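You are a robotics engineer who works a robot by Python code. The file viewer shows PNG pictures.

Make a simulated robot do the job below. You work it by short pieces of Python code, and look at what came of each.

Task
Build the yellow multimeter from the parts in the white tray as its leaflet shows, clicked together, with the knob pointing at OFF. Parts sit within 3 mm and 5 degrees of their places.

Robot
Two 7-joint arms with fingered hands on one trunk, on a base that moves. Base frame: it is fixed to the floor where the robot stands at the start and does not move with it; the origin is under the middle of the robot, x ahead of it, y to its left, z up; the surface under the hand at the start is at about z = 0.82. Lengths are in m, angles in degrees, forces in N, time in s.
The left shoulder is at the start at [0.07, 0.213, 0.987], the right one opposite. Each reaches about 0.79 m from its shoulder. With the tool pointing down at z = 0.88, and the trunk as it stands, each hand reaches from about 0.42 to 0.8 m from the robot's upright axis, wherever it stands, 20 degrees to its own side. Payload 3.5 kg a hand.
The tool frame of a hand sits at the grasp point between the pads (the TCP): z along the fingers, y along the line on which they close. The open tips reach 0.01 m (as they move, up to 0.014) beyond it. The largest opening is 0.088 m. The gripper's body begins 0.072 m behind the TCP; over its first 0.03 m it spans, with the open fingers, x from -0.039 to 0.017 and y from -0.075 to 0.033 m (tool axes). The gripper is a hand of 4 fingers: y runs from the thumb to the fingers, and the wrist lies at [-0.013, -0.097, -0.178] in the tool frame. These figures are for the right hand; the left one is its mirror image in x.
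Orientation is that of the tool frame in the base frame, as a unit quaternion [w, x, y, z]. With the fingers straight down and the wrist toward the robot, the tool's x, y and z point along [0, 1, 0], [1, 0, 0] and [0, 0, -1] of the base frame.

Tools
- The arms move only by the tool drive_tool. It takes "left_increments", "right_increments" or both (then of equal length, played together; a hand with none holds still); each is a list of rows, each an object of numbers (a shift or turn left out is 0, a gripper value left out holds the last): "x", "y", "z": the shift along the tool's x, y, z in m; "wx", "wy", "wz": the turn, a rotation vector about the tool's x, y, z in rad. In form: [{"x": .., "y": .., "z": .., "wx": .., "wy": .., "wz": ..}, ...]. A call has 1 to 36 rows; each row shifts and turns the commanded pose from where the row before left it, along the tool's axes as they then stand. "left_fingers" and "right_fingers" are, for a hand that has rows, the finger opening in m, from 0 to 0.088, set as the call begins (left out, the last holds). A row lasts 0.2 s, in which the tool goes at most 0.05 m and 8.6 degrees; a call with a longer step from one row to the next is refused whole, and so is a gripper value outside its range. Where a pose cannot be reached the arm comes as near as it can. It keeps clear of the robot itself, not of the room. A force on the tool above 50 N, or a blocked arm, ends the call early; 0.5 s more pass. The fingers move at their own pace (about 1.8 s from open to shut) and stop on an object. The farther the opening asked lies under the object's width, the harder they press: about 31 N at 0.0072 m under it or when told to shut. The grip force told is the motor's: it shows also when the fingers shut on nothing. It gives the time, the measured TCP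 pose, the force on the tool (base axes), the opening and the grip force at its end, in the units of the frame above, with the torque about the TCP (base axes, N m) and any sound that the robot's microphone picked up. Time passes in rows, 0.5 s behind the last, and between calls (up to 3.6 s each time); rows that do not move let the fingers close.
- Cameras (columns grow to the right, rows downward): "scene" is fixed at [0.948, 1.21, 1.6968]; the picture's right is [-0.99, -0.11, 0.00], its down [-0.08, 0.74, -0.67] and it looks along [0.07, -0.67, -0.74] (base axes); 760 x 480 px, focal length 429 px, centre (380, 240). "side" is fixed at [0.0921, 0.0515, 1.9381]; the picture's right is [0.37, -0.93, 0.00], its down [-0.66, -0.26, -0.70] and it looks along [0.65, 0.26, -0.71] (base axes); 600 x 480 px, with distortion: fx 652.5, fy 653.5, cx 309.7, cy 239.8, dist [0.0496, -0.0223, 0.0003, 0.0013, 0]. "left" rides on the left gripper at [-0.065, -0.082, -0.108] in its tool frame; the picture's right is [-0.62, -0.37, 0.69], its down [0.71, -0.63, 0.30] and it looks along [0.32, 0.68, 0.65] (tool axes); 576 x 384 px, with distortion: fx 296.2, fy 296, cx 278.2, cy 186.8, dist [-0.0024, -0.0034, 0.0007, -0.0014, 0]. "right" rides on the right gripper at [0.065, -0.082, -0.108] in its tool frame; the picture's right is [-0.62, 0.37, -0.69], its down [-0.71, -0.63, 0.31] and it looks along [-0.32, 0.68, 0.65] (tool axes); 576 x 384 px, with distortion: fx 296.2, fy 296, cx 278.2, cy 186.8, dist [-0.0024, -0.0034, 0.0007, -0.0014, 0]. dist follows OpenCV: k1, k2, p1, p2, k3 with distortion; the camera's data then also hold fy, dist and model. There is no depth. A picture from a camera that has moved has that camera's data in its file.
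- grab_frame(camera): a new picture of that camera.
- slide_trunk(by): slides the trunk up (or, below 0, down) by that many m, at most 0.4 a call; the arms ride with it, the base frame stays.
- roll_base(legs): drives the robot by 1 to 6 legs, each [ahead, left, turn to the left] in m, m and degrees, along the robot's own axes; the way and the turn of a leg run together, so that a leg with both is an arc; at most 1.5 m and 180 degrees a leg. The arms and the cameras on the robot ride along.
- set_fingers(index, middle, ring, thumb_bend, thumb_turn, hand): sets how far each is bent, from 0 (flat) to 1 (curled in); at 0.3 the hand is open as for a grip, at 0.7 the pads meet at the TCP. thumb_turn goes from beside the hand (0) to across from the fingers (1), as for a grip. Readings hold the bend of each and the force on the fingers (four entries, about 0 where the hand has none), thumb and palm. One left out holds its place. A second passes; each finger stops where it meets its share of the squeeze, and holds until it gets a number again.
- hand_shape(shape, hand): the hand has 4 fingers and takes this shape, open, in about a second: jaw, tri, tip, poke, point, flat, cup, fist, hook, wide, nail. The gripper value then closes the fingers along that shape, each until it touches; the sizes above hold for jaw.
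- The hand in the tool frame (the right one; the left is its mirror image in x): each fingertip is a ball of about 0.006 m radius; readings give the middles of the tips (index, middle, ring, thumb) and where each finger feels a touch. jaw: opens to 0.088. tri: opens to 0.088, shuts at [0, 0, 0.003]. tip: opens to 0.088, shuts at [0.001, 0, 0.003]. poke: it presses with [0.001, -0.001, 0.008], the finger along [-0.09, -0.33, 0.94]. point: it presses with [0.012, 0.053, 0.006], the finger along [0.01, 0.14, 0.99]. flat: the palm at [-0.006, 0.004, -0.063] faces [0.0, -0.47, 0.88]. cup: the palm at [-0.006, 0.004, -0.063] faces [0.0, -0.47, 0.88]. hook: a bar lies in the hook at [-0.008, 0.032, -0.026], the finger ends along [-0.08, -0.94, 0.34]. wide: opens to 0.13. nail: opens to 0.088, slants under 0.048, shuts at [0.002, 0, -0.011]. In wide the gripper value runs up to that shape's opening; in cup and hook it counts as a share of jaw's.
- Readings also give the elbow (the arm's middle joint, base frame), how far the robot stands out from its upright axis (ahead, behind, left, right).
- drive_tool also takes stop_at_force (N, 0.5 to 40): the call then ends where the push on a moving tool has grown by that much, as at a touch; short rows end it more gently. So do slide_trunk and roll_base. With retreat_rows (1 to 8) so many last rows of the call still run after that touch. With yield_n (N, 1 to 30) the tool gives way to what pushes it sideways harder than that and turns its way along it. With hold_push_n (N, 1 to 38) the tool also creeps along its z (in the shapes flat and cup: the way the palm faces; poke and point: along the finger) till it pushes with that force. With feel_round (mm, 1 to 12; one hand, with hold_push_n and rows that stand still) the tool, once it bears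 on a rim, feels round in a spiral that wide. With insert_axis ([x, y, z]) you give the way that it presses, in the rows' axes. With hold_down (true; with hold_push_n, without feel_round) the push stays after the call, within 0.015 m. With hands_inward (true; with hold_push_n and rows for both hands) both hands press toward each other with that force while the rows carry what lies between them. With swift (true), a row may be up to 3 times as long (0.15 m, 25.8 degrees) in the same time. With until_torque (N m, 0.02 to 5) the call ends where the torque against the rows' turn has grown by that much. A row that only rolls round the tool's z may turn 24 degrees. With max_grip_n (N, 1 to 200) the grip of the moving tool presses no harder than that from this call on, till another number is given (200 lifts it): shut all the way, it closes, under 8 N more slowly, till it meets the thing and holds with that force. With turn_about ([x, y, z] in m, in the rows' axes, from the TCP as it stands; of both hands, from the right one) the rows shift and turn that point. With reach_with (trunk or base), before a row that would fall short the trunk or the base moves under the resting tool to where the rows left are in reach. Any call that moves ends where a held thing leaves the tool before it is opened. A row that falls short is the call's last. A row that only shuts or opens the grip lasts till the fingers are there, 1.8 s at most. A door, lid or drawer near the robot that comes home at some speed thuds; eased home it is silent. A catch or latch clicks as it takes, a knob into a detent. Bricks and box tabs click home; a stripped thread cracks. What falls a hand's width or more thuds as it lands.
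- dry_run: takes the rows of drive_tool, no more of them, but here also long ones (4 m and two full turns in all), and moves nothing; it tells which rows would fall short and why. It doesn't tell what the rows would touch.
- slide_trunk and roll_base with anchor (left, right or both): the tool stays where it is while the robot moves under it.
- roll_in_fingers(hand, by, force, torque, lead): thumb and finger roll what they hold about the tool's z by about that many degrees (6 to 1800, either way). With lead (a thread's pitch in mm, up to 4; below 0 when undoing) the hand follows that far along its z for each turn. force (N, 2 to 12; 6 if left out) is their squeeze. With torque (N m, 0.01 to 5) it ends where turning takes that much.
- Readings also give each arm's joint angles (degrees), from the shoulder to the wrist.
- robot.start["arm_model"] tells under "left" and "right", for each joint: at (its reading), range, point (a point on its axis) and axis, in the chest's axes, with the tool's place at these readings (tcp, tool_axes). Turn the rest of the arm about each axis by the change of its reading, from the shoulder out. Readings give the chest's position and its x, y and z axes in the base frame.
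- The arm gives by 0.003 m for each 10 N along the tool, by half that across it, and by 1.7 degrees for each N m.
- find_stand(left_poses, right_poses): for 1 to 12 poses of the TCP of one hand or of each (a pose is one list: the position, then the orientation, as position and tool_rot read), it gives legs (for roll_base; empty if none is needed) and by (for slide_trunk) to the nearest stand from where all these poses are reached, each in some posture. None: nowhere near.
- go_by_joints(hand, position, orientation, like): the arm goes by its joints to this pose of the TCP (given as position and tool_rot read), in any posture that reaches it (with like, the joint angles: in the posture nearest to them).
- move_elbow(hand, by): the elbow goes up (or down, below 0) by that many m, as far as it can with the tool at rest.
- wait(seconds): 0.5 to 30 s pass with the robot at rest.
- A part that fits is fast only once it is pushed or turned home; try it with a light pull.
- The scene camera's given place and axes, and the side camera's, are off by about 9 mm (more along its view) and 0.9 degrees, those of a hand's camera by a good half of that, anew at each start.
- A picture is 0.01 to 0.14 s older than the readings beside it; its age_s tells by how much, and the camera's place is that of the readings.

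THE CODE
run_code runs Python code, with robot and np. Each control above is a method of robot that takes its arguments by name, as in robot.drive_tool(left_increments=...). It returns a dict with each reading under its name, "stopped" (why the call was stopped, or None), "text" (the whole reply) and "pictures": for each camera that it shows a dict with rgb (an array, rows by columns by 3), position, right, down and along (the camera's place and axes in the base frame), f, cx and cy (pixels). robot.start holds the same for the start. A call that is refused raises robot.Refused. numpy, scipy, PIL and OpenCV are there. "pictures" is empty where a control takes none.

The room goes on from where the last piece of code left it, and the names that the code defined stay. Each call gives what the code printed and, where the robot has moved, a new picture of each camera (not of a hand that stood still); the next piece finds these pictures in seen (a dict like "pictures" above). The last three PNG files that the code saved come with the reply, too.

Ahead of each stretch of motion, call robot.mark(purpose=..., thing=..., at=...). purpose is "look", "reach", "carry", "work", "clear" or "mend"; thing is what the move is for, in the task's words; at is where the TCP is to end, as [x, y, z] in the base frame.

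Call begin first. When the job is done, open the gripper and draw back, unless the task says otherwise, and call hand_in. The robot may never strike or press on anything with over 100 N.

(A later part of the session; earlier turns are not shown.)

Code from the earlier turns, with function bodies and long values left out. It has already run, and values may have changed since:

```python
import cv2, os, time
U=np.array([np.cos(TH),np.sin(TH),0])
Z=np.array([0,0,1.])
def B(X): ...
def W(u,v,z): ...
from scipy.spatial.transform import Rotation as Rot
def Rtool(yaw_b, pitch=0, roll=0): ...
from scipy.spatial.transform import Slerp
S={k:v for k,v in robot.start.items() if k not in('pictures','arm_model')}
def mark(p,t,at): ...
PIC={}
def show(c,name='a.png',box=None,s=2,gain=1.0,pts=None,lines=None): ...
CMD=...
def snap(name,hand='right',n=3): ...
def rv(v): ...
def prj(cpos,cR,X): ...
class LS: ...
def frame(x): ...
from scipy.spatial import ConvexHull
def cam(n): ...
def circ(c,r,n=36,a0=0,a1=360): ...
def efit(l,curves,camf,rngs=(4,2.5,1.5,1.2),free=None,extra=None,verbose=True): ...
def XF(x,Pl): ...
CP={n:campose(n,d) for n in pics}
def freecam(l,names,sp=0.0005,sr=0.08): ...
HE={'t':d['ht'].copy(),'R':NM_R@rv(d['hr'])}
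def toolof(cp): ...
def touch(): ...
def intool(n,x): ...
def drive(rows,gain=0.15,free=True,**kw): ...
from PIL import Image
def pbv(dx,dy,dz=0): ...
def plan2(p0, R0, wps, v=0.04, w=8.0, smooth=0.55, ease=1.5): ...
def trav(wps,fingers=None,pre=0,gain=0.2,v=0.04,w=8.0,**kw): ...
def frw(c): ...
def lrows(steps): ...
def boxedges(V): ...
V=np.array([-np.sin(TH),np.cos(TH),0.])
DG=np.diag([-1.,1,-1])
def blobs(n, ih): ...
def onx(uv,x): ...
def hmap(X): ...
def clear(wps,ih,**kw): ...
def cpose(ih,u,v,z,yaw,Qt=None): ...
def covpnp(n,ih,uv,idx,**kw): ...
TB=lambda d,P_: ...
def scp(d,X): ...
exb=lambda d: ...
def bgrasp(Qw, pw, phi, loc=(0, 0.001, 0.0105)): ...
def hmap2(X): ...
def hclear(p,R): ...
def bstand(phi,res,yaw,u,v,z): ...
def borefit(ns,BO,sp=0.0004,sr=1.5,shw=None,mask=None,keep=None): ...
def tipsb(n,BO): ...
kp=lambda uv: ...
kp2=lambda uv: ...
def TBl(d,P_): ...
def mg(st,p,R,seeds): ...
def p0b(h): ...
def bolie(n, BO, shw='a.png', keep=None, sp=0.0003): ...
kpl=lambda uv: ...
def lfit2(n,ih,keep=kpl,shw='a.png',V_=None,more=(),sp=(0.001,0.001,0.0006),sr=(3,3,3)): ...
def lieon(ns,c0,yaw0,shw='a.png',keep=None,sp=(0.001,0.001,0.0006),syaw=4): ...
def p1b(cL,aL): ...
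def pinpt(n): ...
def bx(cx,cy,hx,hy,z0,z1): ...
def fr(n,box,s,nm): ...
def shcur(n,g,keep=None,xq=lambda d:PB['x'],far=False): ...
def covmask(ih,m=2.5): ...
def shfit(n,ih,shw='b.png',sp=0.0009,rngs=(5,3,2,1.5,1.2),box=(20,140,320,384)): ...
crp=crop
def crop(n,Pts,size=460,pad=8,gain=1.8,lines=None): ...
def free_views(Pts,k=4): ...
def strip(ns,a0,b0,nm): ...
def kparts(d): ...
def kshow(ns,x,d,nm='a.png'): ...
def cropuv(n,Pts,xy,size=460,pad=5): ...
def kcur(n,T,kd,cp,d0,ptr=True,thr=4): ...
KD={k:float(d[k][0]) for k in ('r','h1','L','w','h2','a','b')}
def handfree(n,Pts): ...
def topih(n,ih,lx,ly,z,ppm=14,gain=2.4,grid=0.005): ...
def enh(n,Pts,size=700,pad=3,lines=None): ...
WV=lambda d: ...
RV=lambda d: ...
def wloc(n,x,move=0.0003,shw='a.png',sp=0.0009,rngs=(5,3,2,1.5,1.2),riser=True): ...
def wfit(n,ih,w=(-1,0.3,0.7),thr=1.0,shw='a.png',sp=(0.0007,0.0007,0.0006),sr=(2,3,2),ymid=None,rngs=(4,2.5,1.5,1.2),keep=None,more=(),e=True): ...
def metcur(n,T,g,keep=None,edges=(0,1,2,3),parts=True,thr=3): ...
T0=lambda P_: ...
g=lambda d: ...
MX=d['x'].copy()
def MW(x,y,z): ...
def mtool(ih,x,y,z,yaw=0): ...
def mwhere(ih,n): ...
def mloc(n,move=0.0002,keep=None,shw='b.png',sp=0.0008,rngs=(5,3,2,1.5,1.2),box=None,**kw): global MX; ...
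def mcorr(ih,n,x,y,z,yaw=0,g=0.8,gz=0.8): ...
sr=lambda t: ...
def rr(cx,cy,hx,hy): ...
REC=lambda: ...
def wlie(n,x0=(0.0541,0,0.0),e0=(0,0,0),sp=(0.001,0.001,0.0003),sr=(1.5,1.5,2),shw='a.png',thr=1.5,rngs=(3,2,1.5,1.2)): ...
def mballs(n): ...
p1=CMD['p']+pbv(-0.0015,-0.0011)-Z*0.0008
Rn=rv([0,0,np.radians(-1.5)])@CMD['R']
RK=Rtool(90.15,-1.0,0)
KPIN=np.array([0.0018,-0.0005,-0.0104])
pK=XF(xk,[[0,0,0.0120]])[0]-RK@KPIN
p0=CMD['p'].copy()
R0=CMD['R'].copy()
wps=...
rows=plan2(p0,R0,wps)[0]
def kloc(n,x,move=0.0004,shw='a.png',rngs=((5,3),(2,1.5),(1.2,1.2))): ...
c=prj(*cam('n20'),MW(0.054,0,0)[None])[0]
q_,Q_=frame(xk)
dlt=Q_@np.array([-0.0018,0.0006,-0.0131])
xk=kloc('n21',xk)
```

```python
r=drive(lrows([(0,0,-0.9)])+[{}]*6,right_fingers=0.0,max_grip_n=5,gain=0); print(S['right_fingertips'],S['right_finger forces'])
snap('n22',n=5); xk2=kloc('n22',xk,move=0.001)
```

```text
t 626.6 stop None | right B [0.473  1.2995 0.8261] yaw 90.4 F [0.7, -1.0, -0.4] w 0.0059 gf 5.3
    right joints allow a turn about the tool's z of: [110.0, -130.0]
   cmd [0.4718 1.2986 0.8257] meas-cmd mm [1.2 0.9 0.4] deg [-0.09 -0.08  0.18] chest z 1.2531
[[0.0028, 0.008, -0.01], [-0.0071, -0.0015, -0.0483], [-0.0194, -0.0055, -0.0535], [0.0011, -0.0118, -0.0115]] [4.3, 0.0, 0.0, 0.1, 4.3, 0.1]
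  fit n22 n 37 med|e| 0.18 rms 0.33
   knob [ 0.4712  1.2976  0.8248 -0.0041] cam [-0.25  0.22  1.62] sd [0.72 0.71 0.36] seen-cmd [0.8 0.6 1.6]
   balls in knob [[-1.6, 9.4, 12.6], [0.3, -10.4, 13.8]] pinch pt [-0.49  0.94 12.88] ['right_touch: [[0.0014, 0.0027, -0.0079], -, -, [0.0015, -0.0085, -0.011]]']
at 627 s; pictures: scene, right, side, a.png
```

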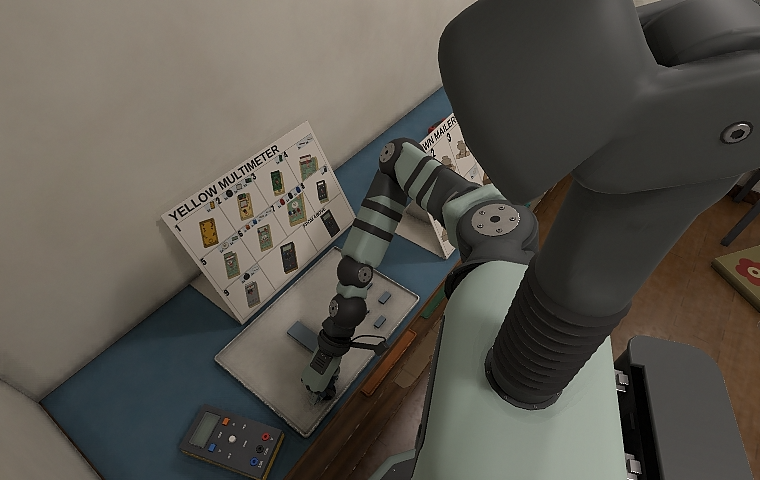

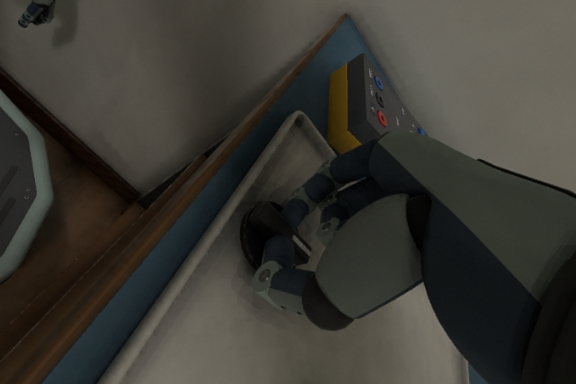

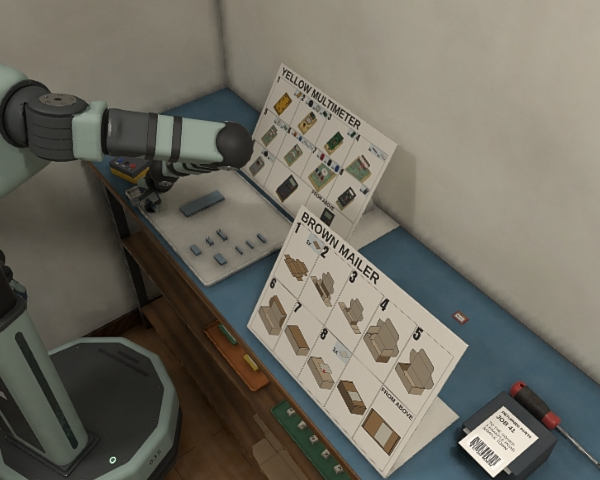

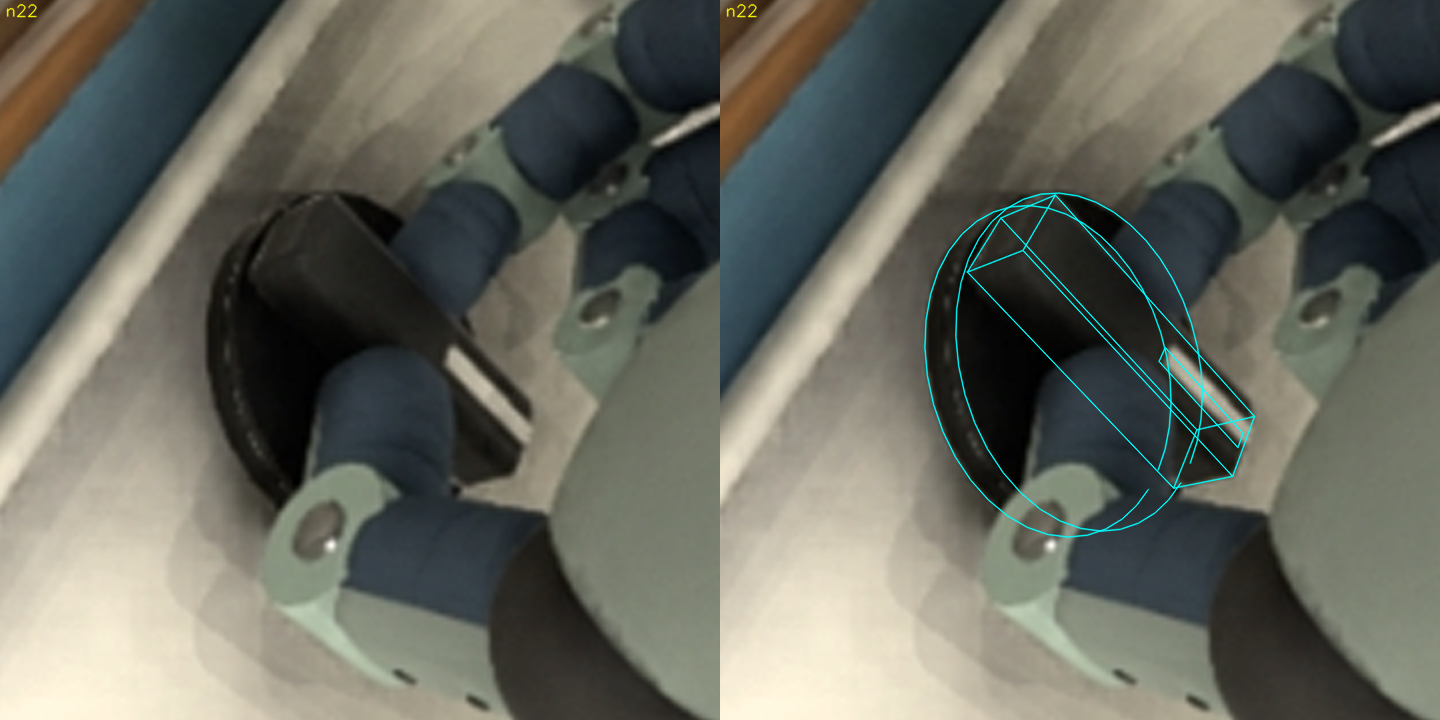

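```python
IK0=intool('n22',xk2)
mark('carry','knob',mtool(IK0,-0.003,0,0.0003)[0])
r=drive(lrows([(0,0,2),(0,0,5),(0,0,6),(0,0,4)]),gain=0.3); print(S['right_fingertips'],S['right_finger forces'],touch())
snap('n23',n=8)
im=np.asarray(PIC['n23']['rgb']).astype(np.float32); g_=cv2.GaussianBlur(im,(0,0),0.8)
FM=((g_[...,2]-g_[...,0]>1.5)|(g_[...,1]-g_[...,0]>2.5)).astype(np.uint8); FM[:196]=0; FM[:,:250]=0; FM[:,318:]=1; FM=cv2.dilate(FM,np.ones((3,3),np.uint8))
a=crp('n23',(225,180,330,300),8,2.6); m=cv2.resize(FM[180:300,225:330],None,fx=8,fy=8,interpolation=cv2.INTER_NEAREST); b=a.copy(); b[m>0]=b[m>0]//2+np.array([100,0,0],np.uint8)
Image.fromarray(np.hstack([a,b])[:, :1680]).resize((1470,840)).save('a.png')
```

```text
t 627.7 stop None | right B [0.4717 1.2987 0.8425] yaw 90.4 F [-0.6, 0.4, -0.9] w 0.0059 gf 5.4
    right joints allow a turn about the tool's z of: [110.0, -130.0]
   cmd [0.4718 1.2986 0.8427] meas-cmd mm [-0.1  0.  -0.2] deg [-0.09 -0.08  0.18] chest z 1.2531
[[0.0028, 0.008, -0.01], [-0.0071, -0.0015, -0.0483], [-0.0207, -0.0037, -0.0547], [0.0011, -0.0118, -0.0115]] [4.4, 0.1, 0.0, 0.0, 4.3, 0.0] ['right_touch: [[0.0019, 0.003, -0.0089], -, -, [0.0022, -0.0077, -0.0095]]']
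at 628 s; pictures: scene, right, side, a.png
```

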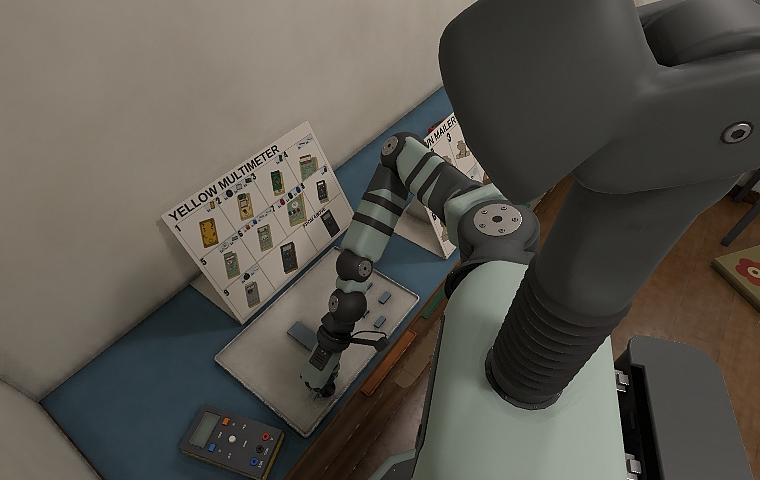

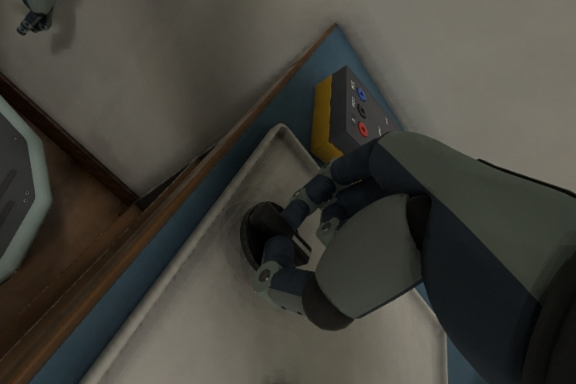

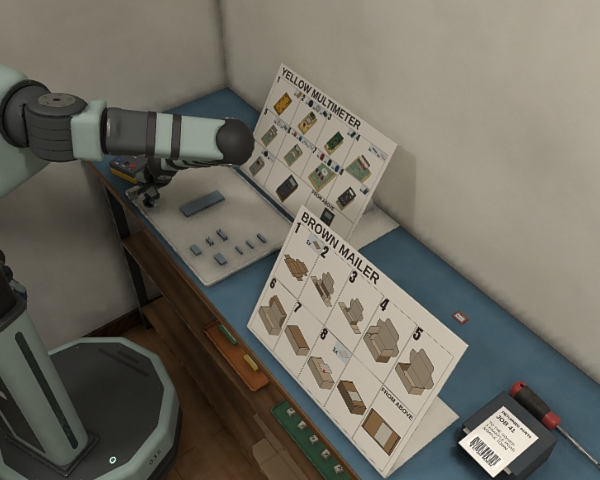

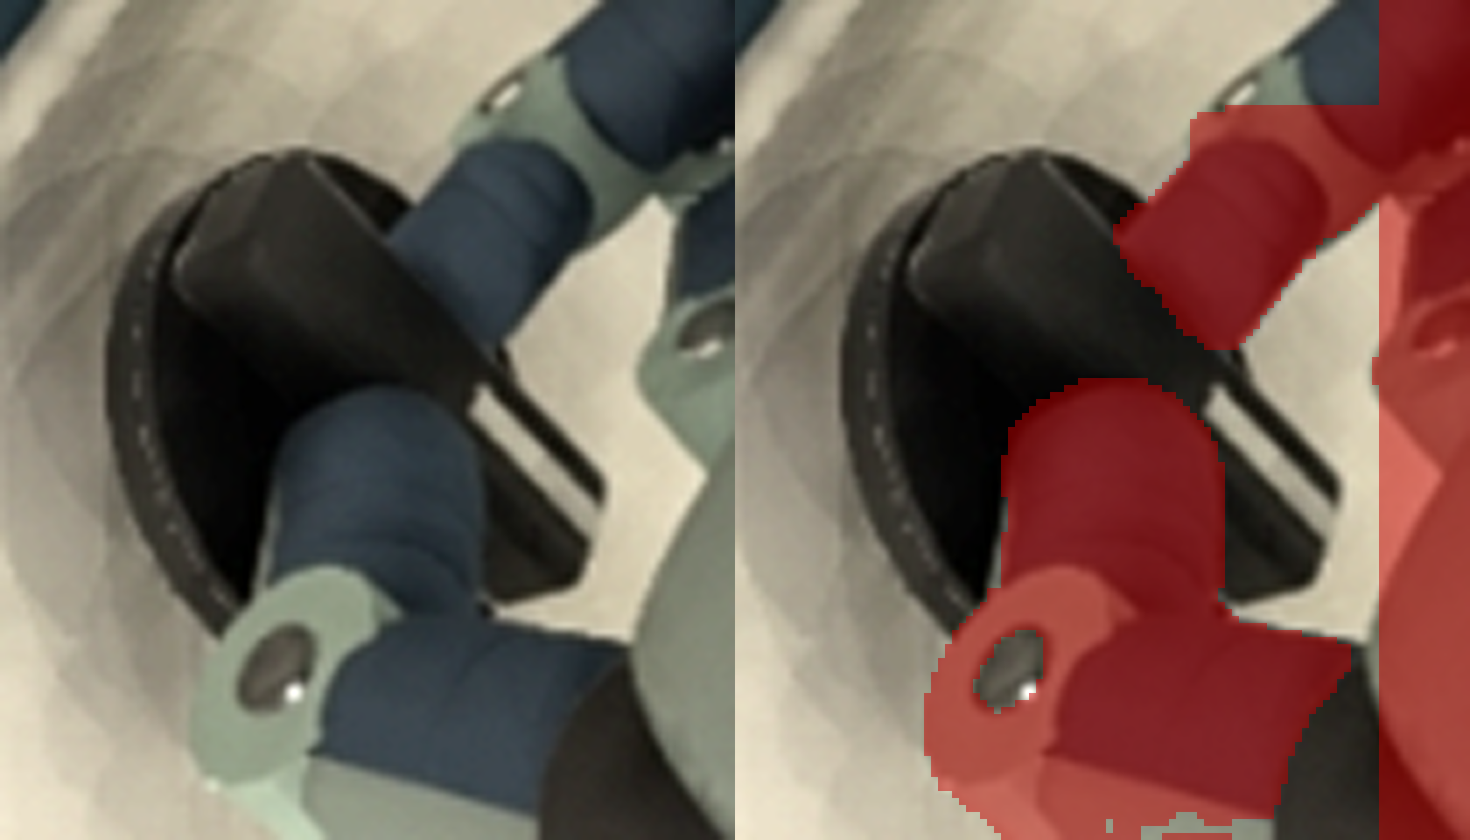

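```python
def fmask(n):
    im=np.asarray(PIC[n]['rgb']).astype(np.float32); g_=cv2.GaussianBlur(im,(0,0),0.8)
    M=((g_[...,2]-g_[...,0]>1.5)|(g_[...,1]-g_[...,0]>2.5)).astype(np.uint8); M[:190]=0; M[:,:245]=0; M[:,318:]=1
    return cv2.dilate(cv2.morphologyEx(M,cv2.MORPH_CLOSE,np.ones((9,9),np.uint8)),np.ones((3,3),np.uint8))
def kfit(n,ih,mask,sp=(0.001,0.001,0.001),sr=(5,5,4),shw='a.png',more=(),thr=4,gain=2.6,wk=(-.33,-.33,-.33)):
    l=LS(); l.add('t',ih[0],sp); l.add('r',[0,0,0],np.radians(sr)); cp=(HE['t'],HE['R']); cf=lambda n,d:cp
    T=lambda d,Pl: np.asarray(Pl)@(rv(d['r'])@ih[1]).T+d['t']
    for rn in ((3,2),(1.5,1.2),(1.2,1.2)):
        cs=kcur(n,T,lambda d:KD,cp,l.v,thr=thr)
        for c in cs: c.mask=mask; c.step=1.2
        cs[0].w=cs[1].w=wk; cs[2].w=(.33,.33,.33)
        d=efit(l,cs,cf,rngs=rn,verbose=rn[0]<1.3)
    out=(d['t'].copy(),rv(d['r'])@ih[1]); print('   in hand',(out[0]*1e3).round(2),'euler',Rot.from_matrix(DG.T@out[1]).as_euler('xyz',degrees=True).round(1),'sd',(l.sd['t']*1e3).round(2),np.degrees(l.sd['r']).round(2),[int(c.ok.sum()) for c in cs])
    if shw:
        disc,ridge,ptr=kparts(KD); X=lambda P_:prj(*cp,np.asarray(P_)@out[1].T+out[0]); cl=lambda c:np.r_[c,c[:1]]
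        show(PIC[n],shw,(225,185,330,285),11,gain,lines=[X(cl(circ([0,0,z],KD['r'],40))) for z in (0,KD['h1'])]+[X(e) for e in boxedges(ridge)]+[X(ptr[[4,5,6,7,4]])]+[(prj(*cam(n),m),(255,0,255)) for m in more])
    return out
for n in ('n20','n21'):
    i0=intool(n,xk); print(n,(i0[0]*1e3).round(2),Rot.from_matrix(DG.T@i0[1]).as_euler('xyz',degrees=True).round(1)); kfit(n,i0,fmask(n),shw=None)
FM=fmask('n23'); i0=(intool('n21',xk)[0]+[0,-0.001,-0.0007],intool('n21',xk)[1])
IK1=kfit('n23',i0,FM); print(((np.array(S['right_fingertips'])[[0,3]]-IK1[0])@IK1[1]*1e3).round(1))
```

```text
n20 [ 4.31 -0.14 14.56] [-1.   0.1  0.5]
  fit n20 n 148 med|e| 0.11 rms 0.32
   in hand [ 4.18 -0.2  14.6 ] euler [-1.   1.   2.1] sd [0.12 0.2  0.26] [0.28 0.33 0.56] [110, 13, 25]
n21 [ 2.18 -0.55  2.09] [-0.9  0.1  0.4]
  fit n21 n 137 med|e| 0.20 rms 0.36
   in hand [ 2.28 -0.63  2.04] euler [-1.1  0.5  0.3] sd [0.12 0.17 0.19] [0.23 0.33 0.43] [73, 22, 42]
  fit n23 n 136 med|e| 0.20 rms 0.37
   in hand [ 2.2  -3.36  0.61] euler [-3.8  0.6  0.8] sd [0.14 0.2  0.21] [0.27 0.39 0.51] [64, 31, 41]
[[-0.6 10.6 11.3]
 [ 0.8 -9.2 11.5]]
at 628 s; pictures: a.png
```

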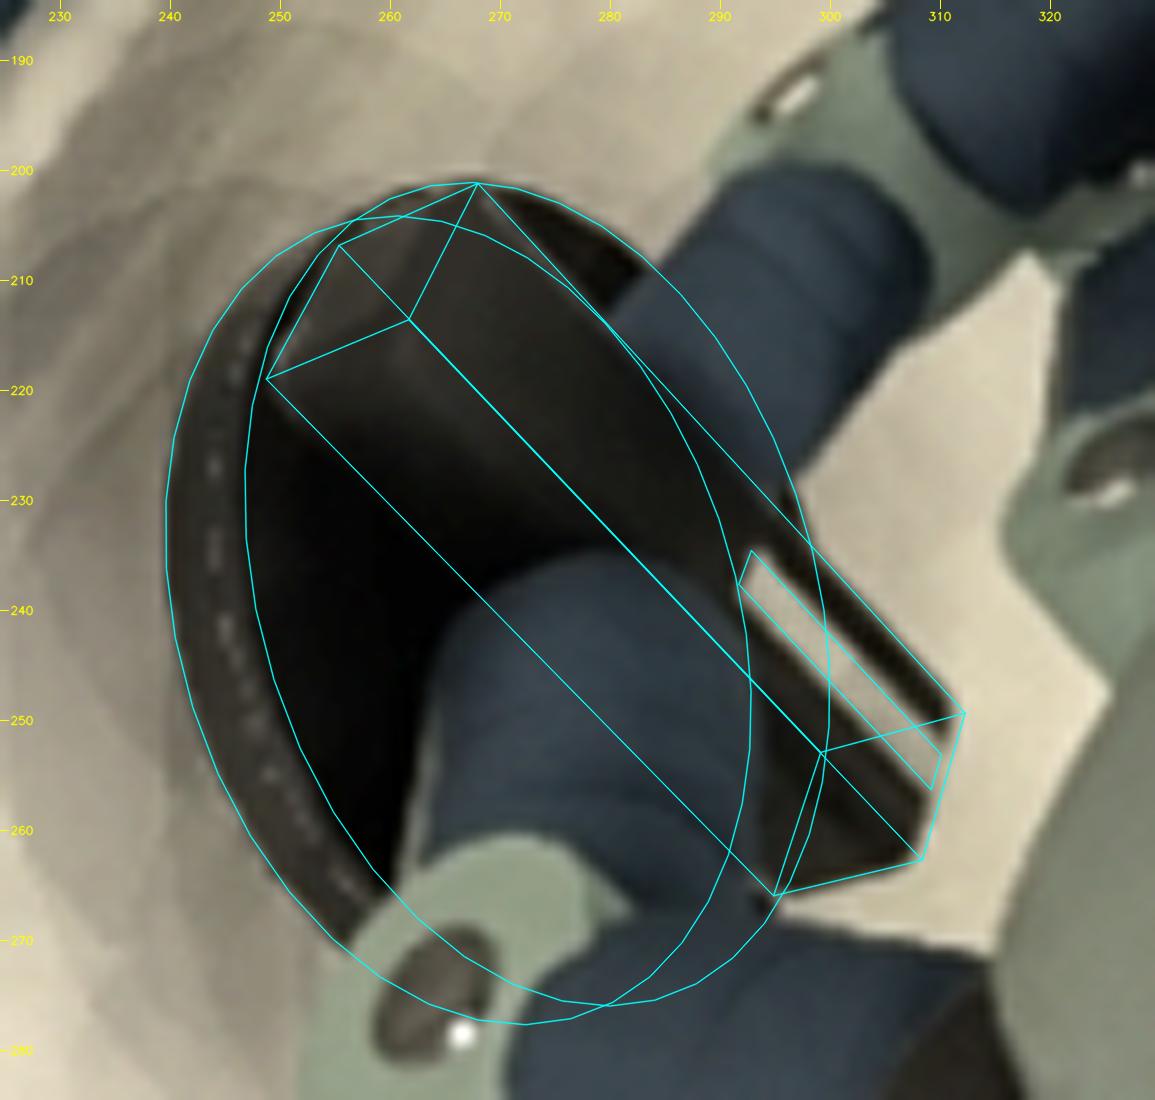

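```python
MX[3]=0.346
ph,Rh=mtool(IK1,-0.003,0,0.0085); p0=CMD['p'].copy(); R0=CMD['R'].copy(); sl=Slerp([0,1],Rot.from_matrix([R0,Rh])); sr=lambda t:sl([t]).as_matrix()[0]
wps=[(p0+Z*0.026+(ph-p0)*[0.2,0.2,0],sr(0.2),0.02),(ph+Z*0.012-(ph-p0)*[0.12,0.12,0],Rh,0.032),(ph+Z*0.005,Rh,0.012),(ph,Rh,0.004)]
_,Pn,Rn_=plan2(p0,R0,wps); print([(round(float((frame(MX)[1].T@(p_-frame(MX)[0]))[1])*1e3),round(float(p_[2]-MX[2])*1e3)) for p_ in Pn])
r=trav(wps,gain=0.25); print(S['right_joint angles'],S['right_finger forces'],touch())
snap('n24',n=8)
def knobmask(ih,m=2.5):
    uv=prj(HE['t'],HE['R'],np.concatenate(kparts(KD)[:2])@ih[1].T+ih[0]); h=uv[ConvexHull(uv).vertices].astype(np.float32)
    return lambda q:np.array([cv2.pointPolygonTest(h,(float(a),float(b)),True)<-m for a,b in q])
mloc('n24',keep=knobmask(IK1),move=0.0005)
IK2=kfit('n24',IK1,FM,thr=2,sp=(0.0006,)*3,sr=(2,2,2),more=[XF(MX,circ([-0.003,0,0.003],0.006,30))]); mwhere(IK2,'n24')
```

```text
[(-142, -15), (-138, -11), (-127, -1), (-114, 8), (-96, 13), (-74, 15), (-52, 18), (-31, 20), (-14, 20), (-4, 17), (2, 14), (3, 11), (3, 9)]
t 630.4 stop None | right B [0.54   1.4787 0.8676] yaw 109.0 F [0.1, -0.5, -0.6] w 0.0056 gf 4.5
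    right joints allow a turn about the tool's z of: [90.0, -100.0]
   cmd [0.5407 1.478  0.8665] meas-cmd mm [-0.8  0.7  1.1] deg [-0.16 -0.13 -0.04] chest z 1.2524
[82.0, 23.1, 65.2, 88.8, 23.6, -7.2, -110.4] [4.2, 0.1, 0.1, 0.0, 4.1, 0.0] ['right_touch: [[0.0019, 0.003, -0.0091], -, -, [0.0021, -0.0075, -0.0101]]']
  fit n24 n 200 med|e| 0.20 rms 0.28
   meter moved [-0.25 -0.01 -0.    0.22] cam [0.72 0.14 0.42] sd [0.42 0.43 0.05] [51, 12, 35, 20, 32, 32, 0, 18, 0]
  fit n24 n 115 med|e| 0.32 rms 0.40
   in hand [ 2.26 -3.52  0.49] euler [-4.3  1.   0.5] sd [0.15 0.22 0.22] [0.3  0.46 0.64] [47, 23, 45]
   part on meter mm [-2.98 -0.14  9.68] rpy [-0.8   0.3  -0.56]
at 630 s; pictures: scene, right, side, b.png, a.png
```

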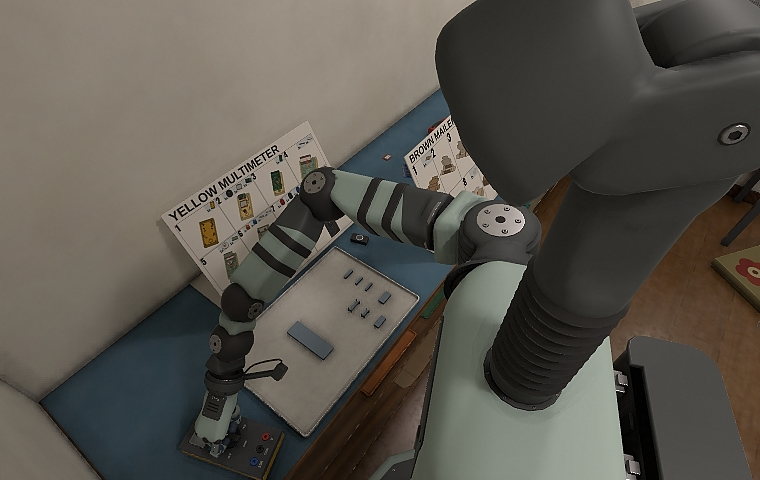

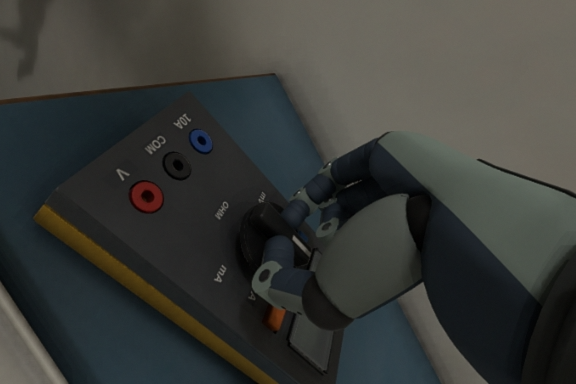

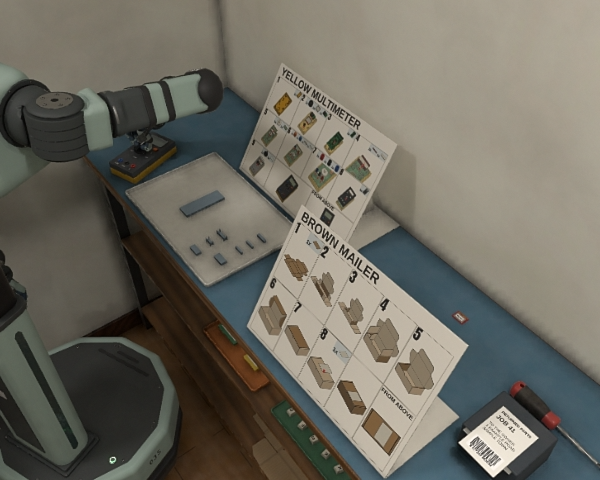

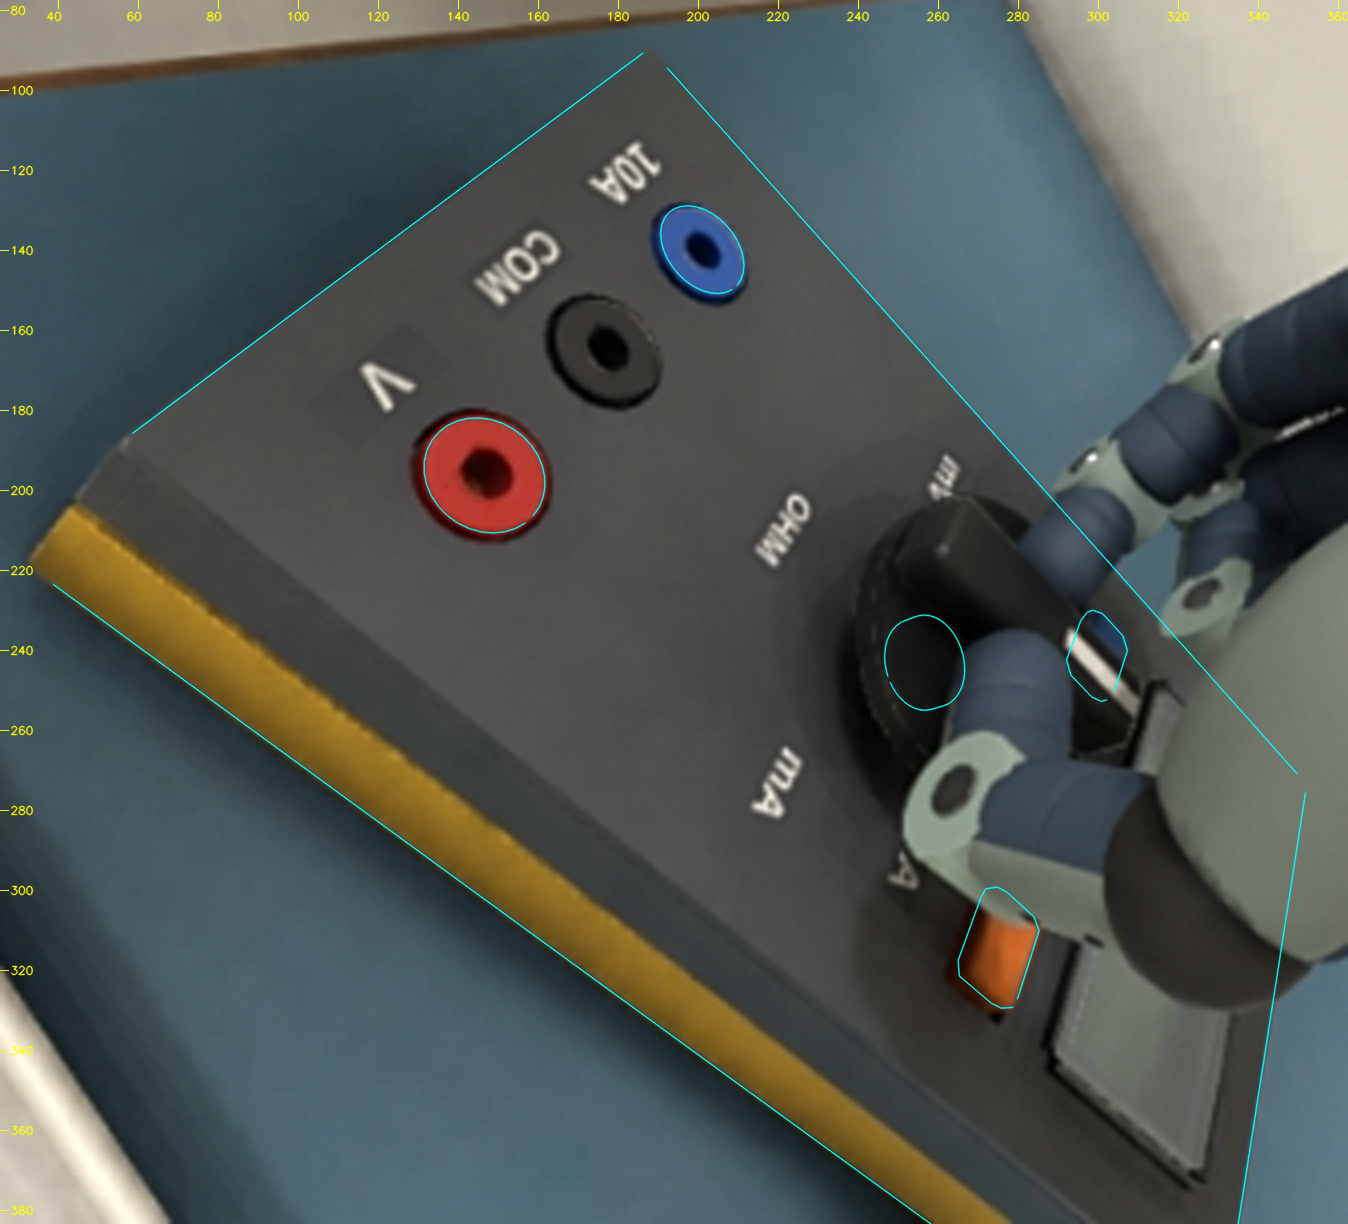

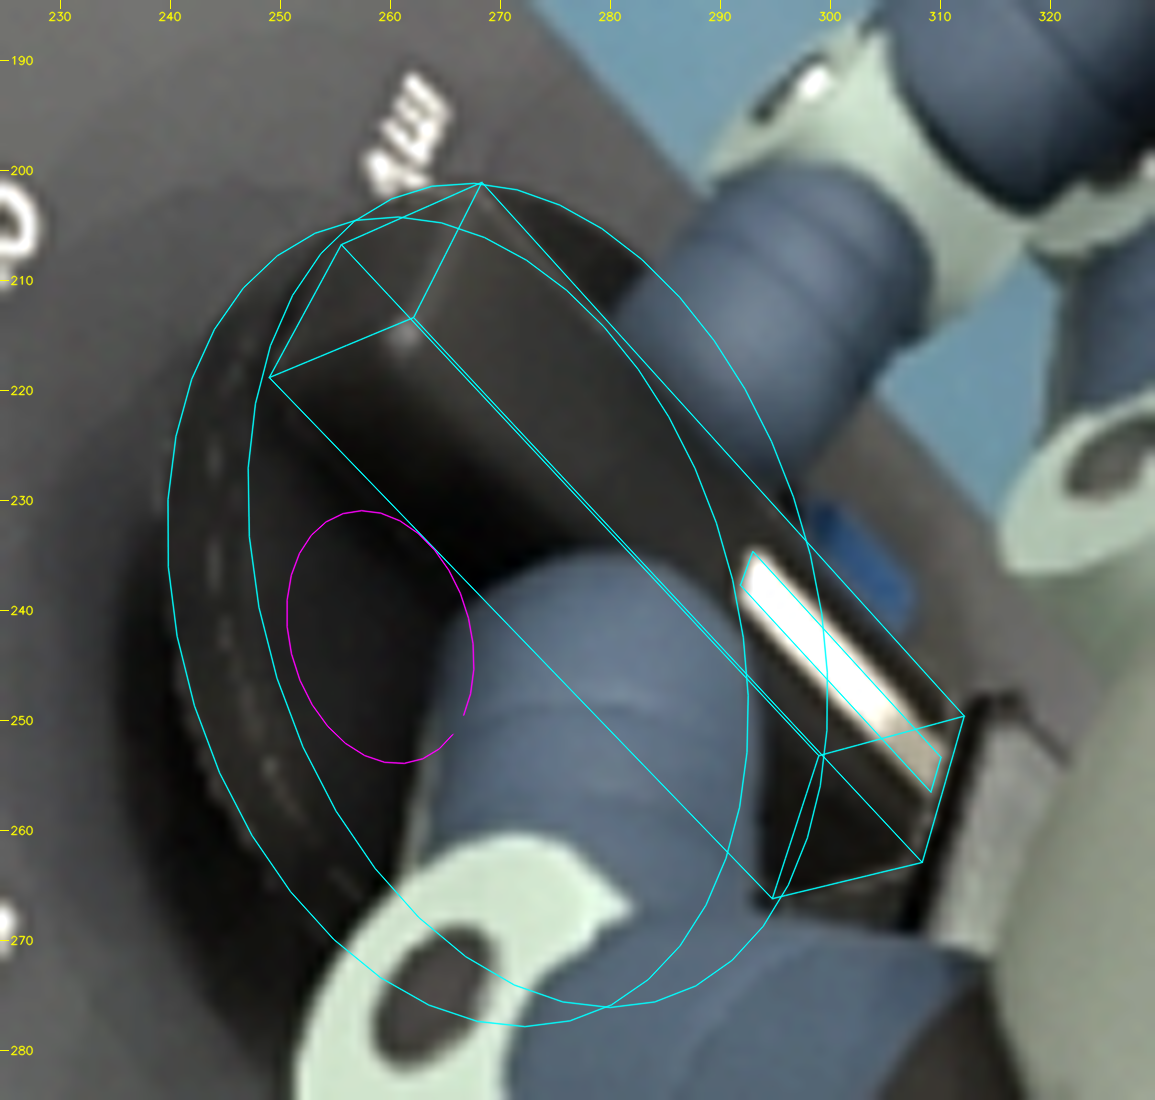

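```python
mark('work','knob',mtool(IK2,-0.003,0,0.0)[0])
pc,Rc=mcorr(IK2,'n24',-0.003,0,0.005,0,g=0.8,gz=0.8)
r=trav([(pc,Rc,0.002),(pc-Z*0.0065,Rc,0.001)],w=1.2,stop_at_force=4.0,free=False); print(S['right_finger forces'],touch())
snap('n25',n=8); mloc('n25',keep=knobmask(IK2),shw=None)
IK3=kfit('n25',IK2,FM,thr=2,sp=(0.0008,)*3,sr=(3,3,2),more=[XF(MX,circ([-0.003,0,0.0],KD['r'],60))]); mwhere(IK3,'n25')
```

```text
seen-cmd [ 0.  -0.1  0.8]
t 632.9 stop None | right B [0.5401 1.4796 0.8573] yaw 109.4 F [-0.4, 0.8, 1.9] w 0.0067 gf 5.1
    right joints allow a turn about the tool's z of: [90.0, -100.0] | heard: snap
   cmd [0.5404 1.4783 0.8558] meas-cmd mm [-0.3  1.3  1.5] deg [-0.15 -0.23 -0.14] chest z 1.2525
[5.9, 0.0, 0.0, 0.1, 5.4, 0.1] ['right_touch: [[0.0014, 0.0032, -0.0094], -, -, [0.0009, -0.01, -0.0087]]']
  fit n25 n 197 med|e| 0.18 rms 0.30
   meter moved [-0.02  0.02 -0.   -0.03] cam [ 0.36 -0.2   1.1 ] sd [0.2  0.2  0.04] [50, 15, 32, 19, 32, 32, 0, 14, 3]
  fit n25 n 128 med|e| 0.21 rms 0.47
   in hand [ 2.96 -4.61 -0.35] euler [-4.8  1.7  1.3] sd [0.14 0.21 0.21] [0.3  0.44 0.5 ] [60, 24, 44]
   part on meter mm [-3.69 -0.91  1.11] rpy [-0.69  0.6   0.82]
at 633 s; pictures: scene, right, side, a.png
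```

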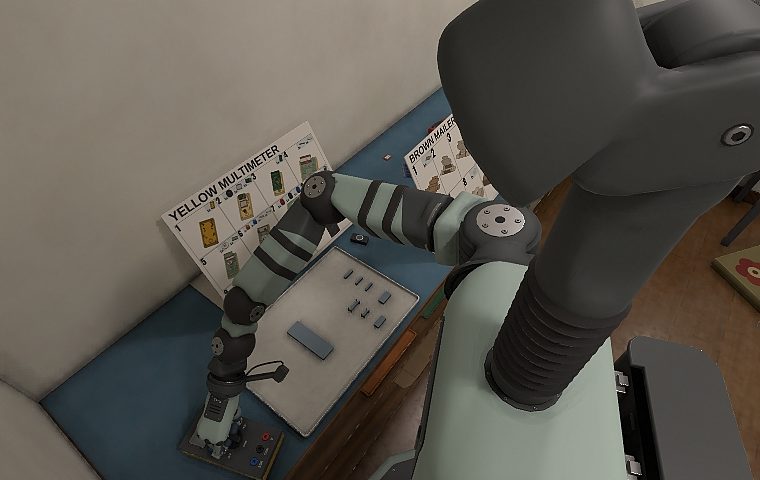

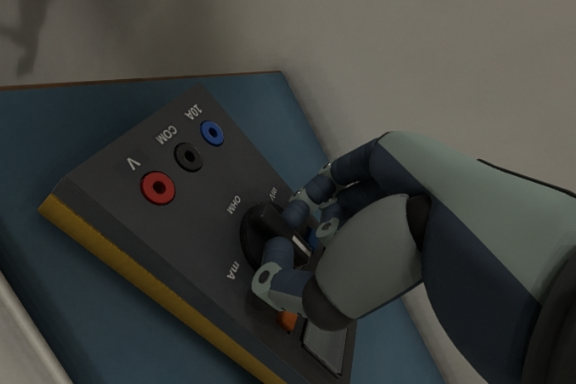

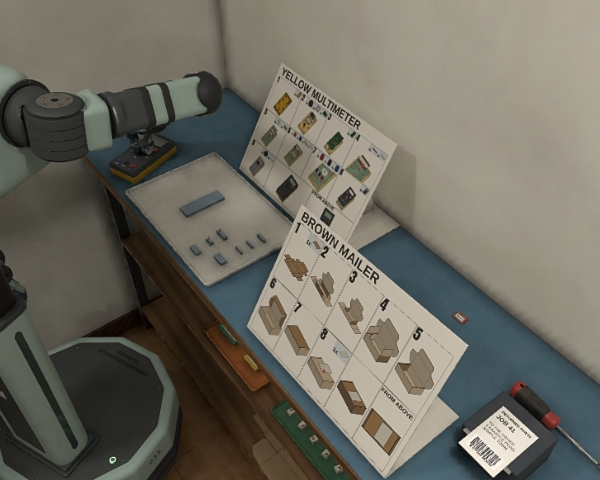

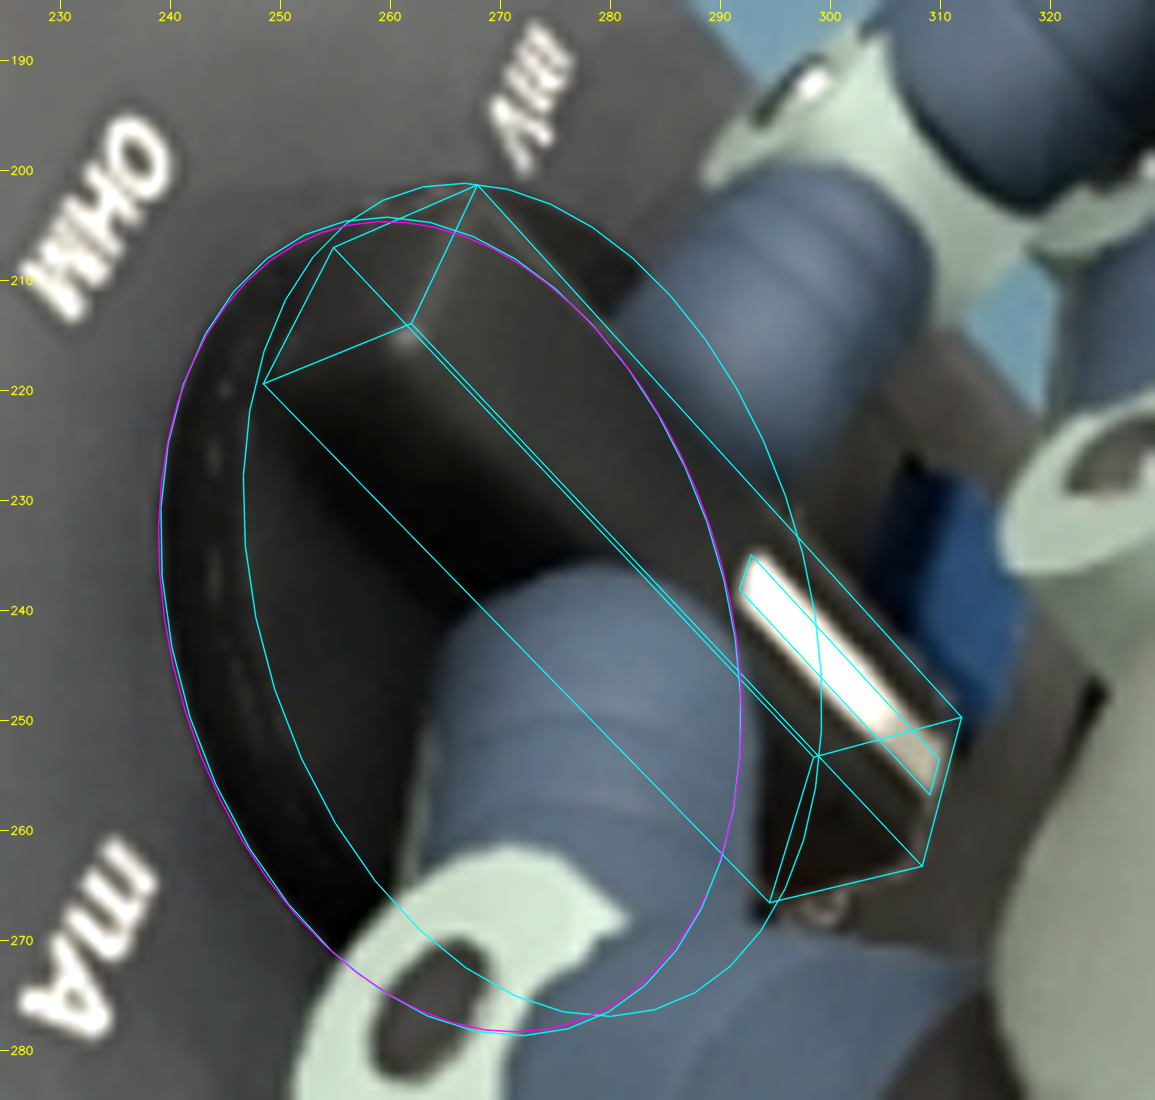

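```python
r=drive(lrows([(0,0,1.4),(0,0,1.2),(0,0,1.0)])+[{}]*3,free=False); print(S['right_finger forces'],touch())
snap('n26',n=8); mloc('n26',keep=knobmask(IK3),shw=None)
IK4=kfit('n26',IK2,FM,thr=2,sp=(0.0008,)*3,sr=(3,3,2),more=[XF(MX,circ([-0.003,0,0.0],KD['r'],60))]); mwhere(IK4,'n26')
```

```text
t 634.2 stop None | right B [0.5421 1.4775 0.8579] yaw 109.4 F [-0.2, 1.2, -1.5] w 0.0059 gf 5.0
    right joints allow a turn about the tool's z of: [90.0, -100.0]
   cmd [0.5404 1.4783 0.8594] meas-cmd mm [ 1.6 -0.8 -1.5] deg [-0.35 -0.07 -0.13] chest z 1.2525
[4.3, 0.1, 0.0, 0.0, 3.6, 0.1] ['right_touch: [[0.002, 0.0033, -0.0096], -, -, [0.0017, -0.0079, -0.0114]]']
  fit n26 n 197 med|e| 0.20 rms 0.28
   meter moved [ 0.07 -0.08 -0.    0.23] cam [-1.08  1.42  0.76] sd [0.2  0.2  0.04] [50, 14, 32, 19, 32, 32, 0, 13, 5]
  fit n26 n 125 med|e| 0.21 rms 0.47
   in hand [ 2.96 -4.69  0.26] euler [-4.8  1.5  1.6] sd [0.15 0.22 0.22] [0.3  0.46 0.52] [59, 22, 44]
   part on meter mm [-3.81 -1.03  1.32] rpy [-0.75  0.48  0.69]
at 634 s; pictures: scene, side, a.png
```

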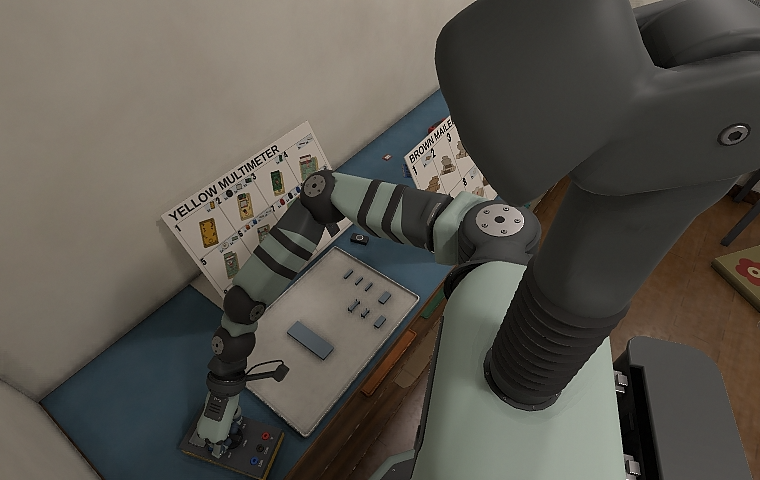

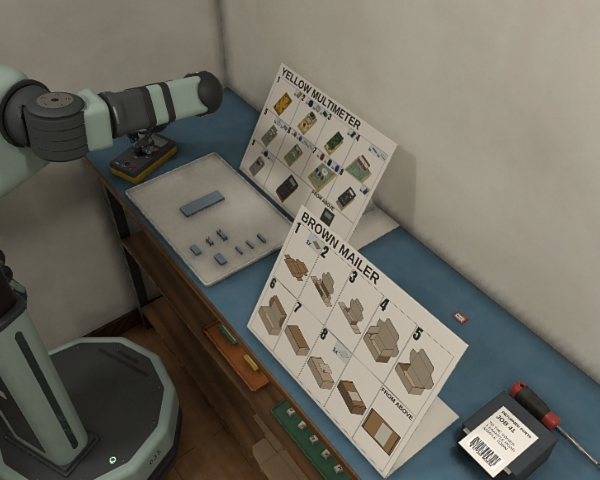

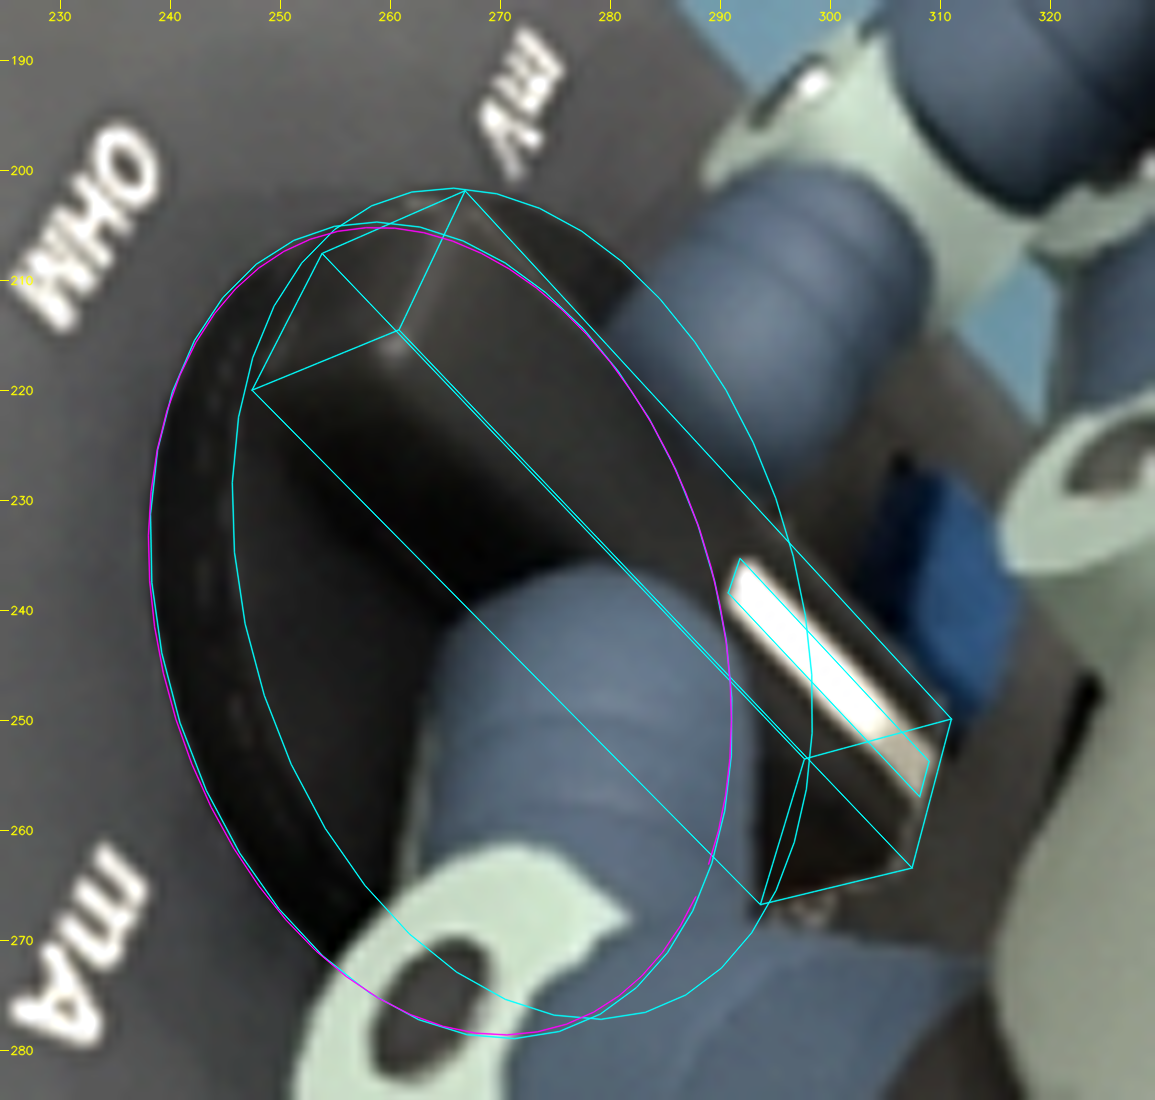

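```python
MC=XF(MX,np.r_[bx(0,0,0.082,0.042,-0.035,0),bx(0.054,0,0.018,0.032,0,0.002)])
hp=np.array([(293,150),(385,125),(576,170),(576,384),(330,360),(205,360),(205,315),(295,265)],np.float32)
res=[]
for u in (0.58,0.60,0.62,0.64):
  for v in (1.38,1.41,1.44):
    for z in (0.93,0.95,0.97):
      for yw in (90,100,110):
        R=Rtool(yw); p=W(u,v,z); uv=prj(p+R@HE['t'],R@HE['R'],MC)
        m=min(uv.min(),576-uv[:,0].max(),384-uv[:,1].max(),min(-cv2.pointPolygonTest(hp,(float(a),float(b)),True) for a,b in uv))
        res.append((round(m),u,v,z,yw))
res.sort(reverse=True); print(res[:12])
```

```text
[(36, 0.64, 1.41, 0.97, 110), (33, 0.62, 1.38, 0.97, 90), (31, 0.62, 1.41, 0.97, 100), (30, 0.6, 1.38, 0.97, 90), (30, 0.58, 1.41, 0.97, 90), (29, 0.6, 1.41, 0.97, 100), (28, 0.62, 1.41, 0.97, 110), (27, 0.62, 1.41, 0.95, 100), (26, 0.62, 1.38, 0.97, 100), (25, 0.6, 1.41, 0.95, 90), (24, 0.64, 1.38, 0.97, 100), (23, 0.64, 1.41, 0.95, 110)]
at 634 s; pictures: none, as the robot has not moved
```

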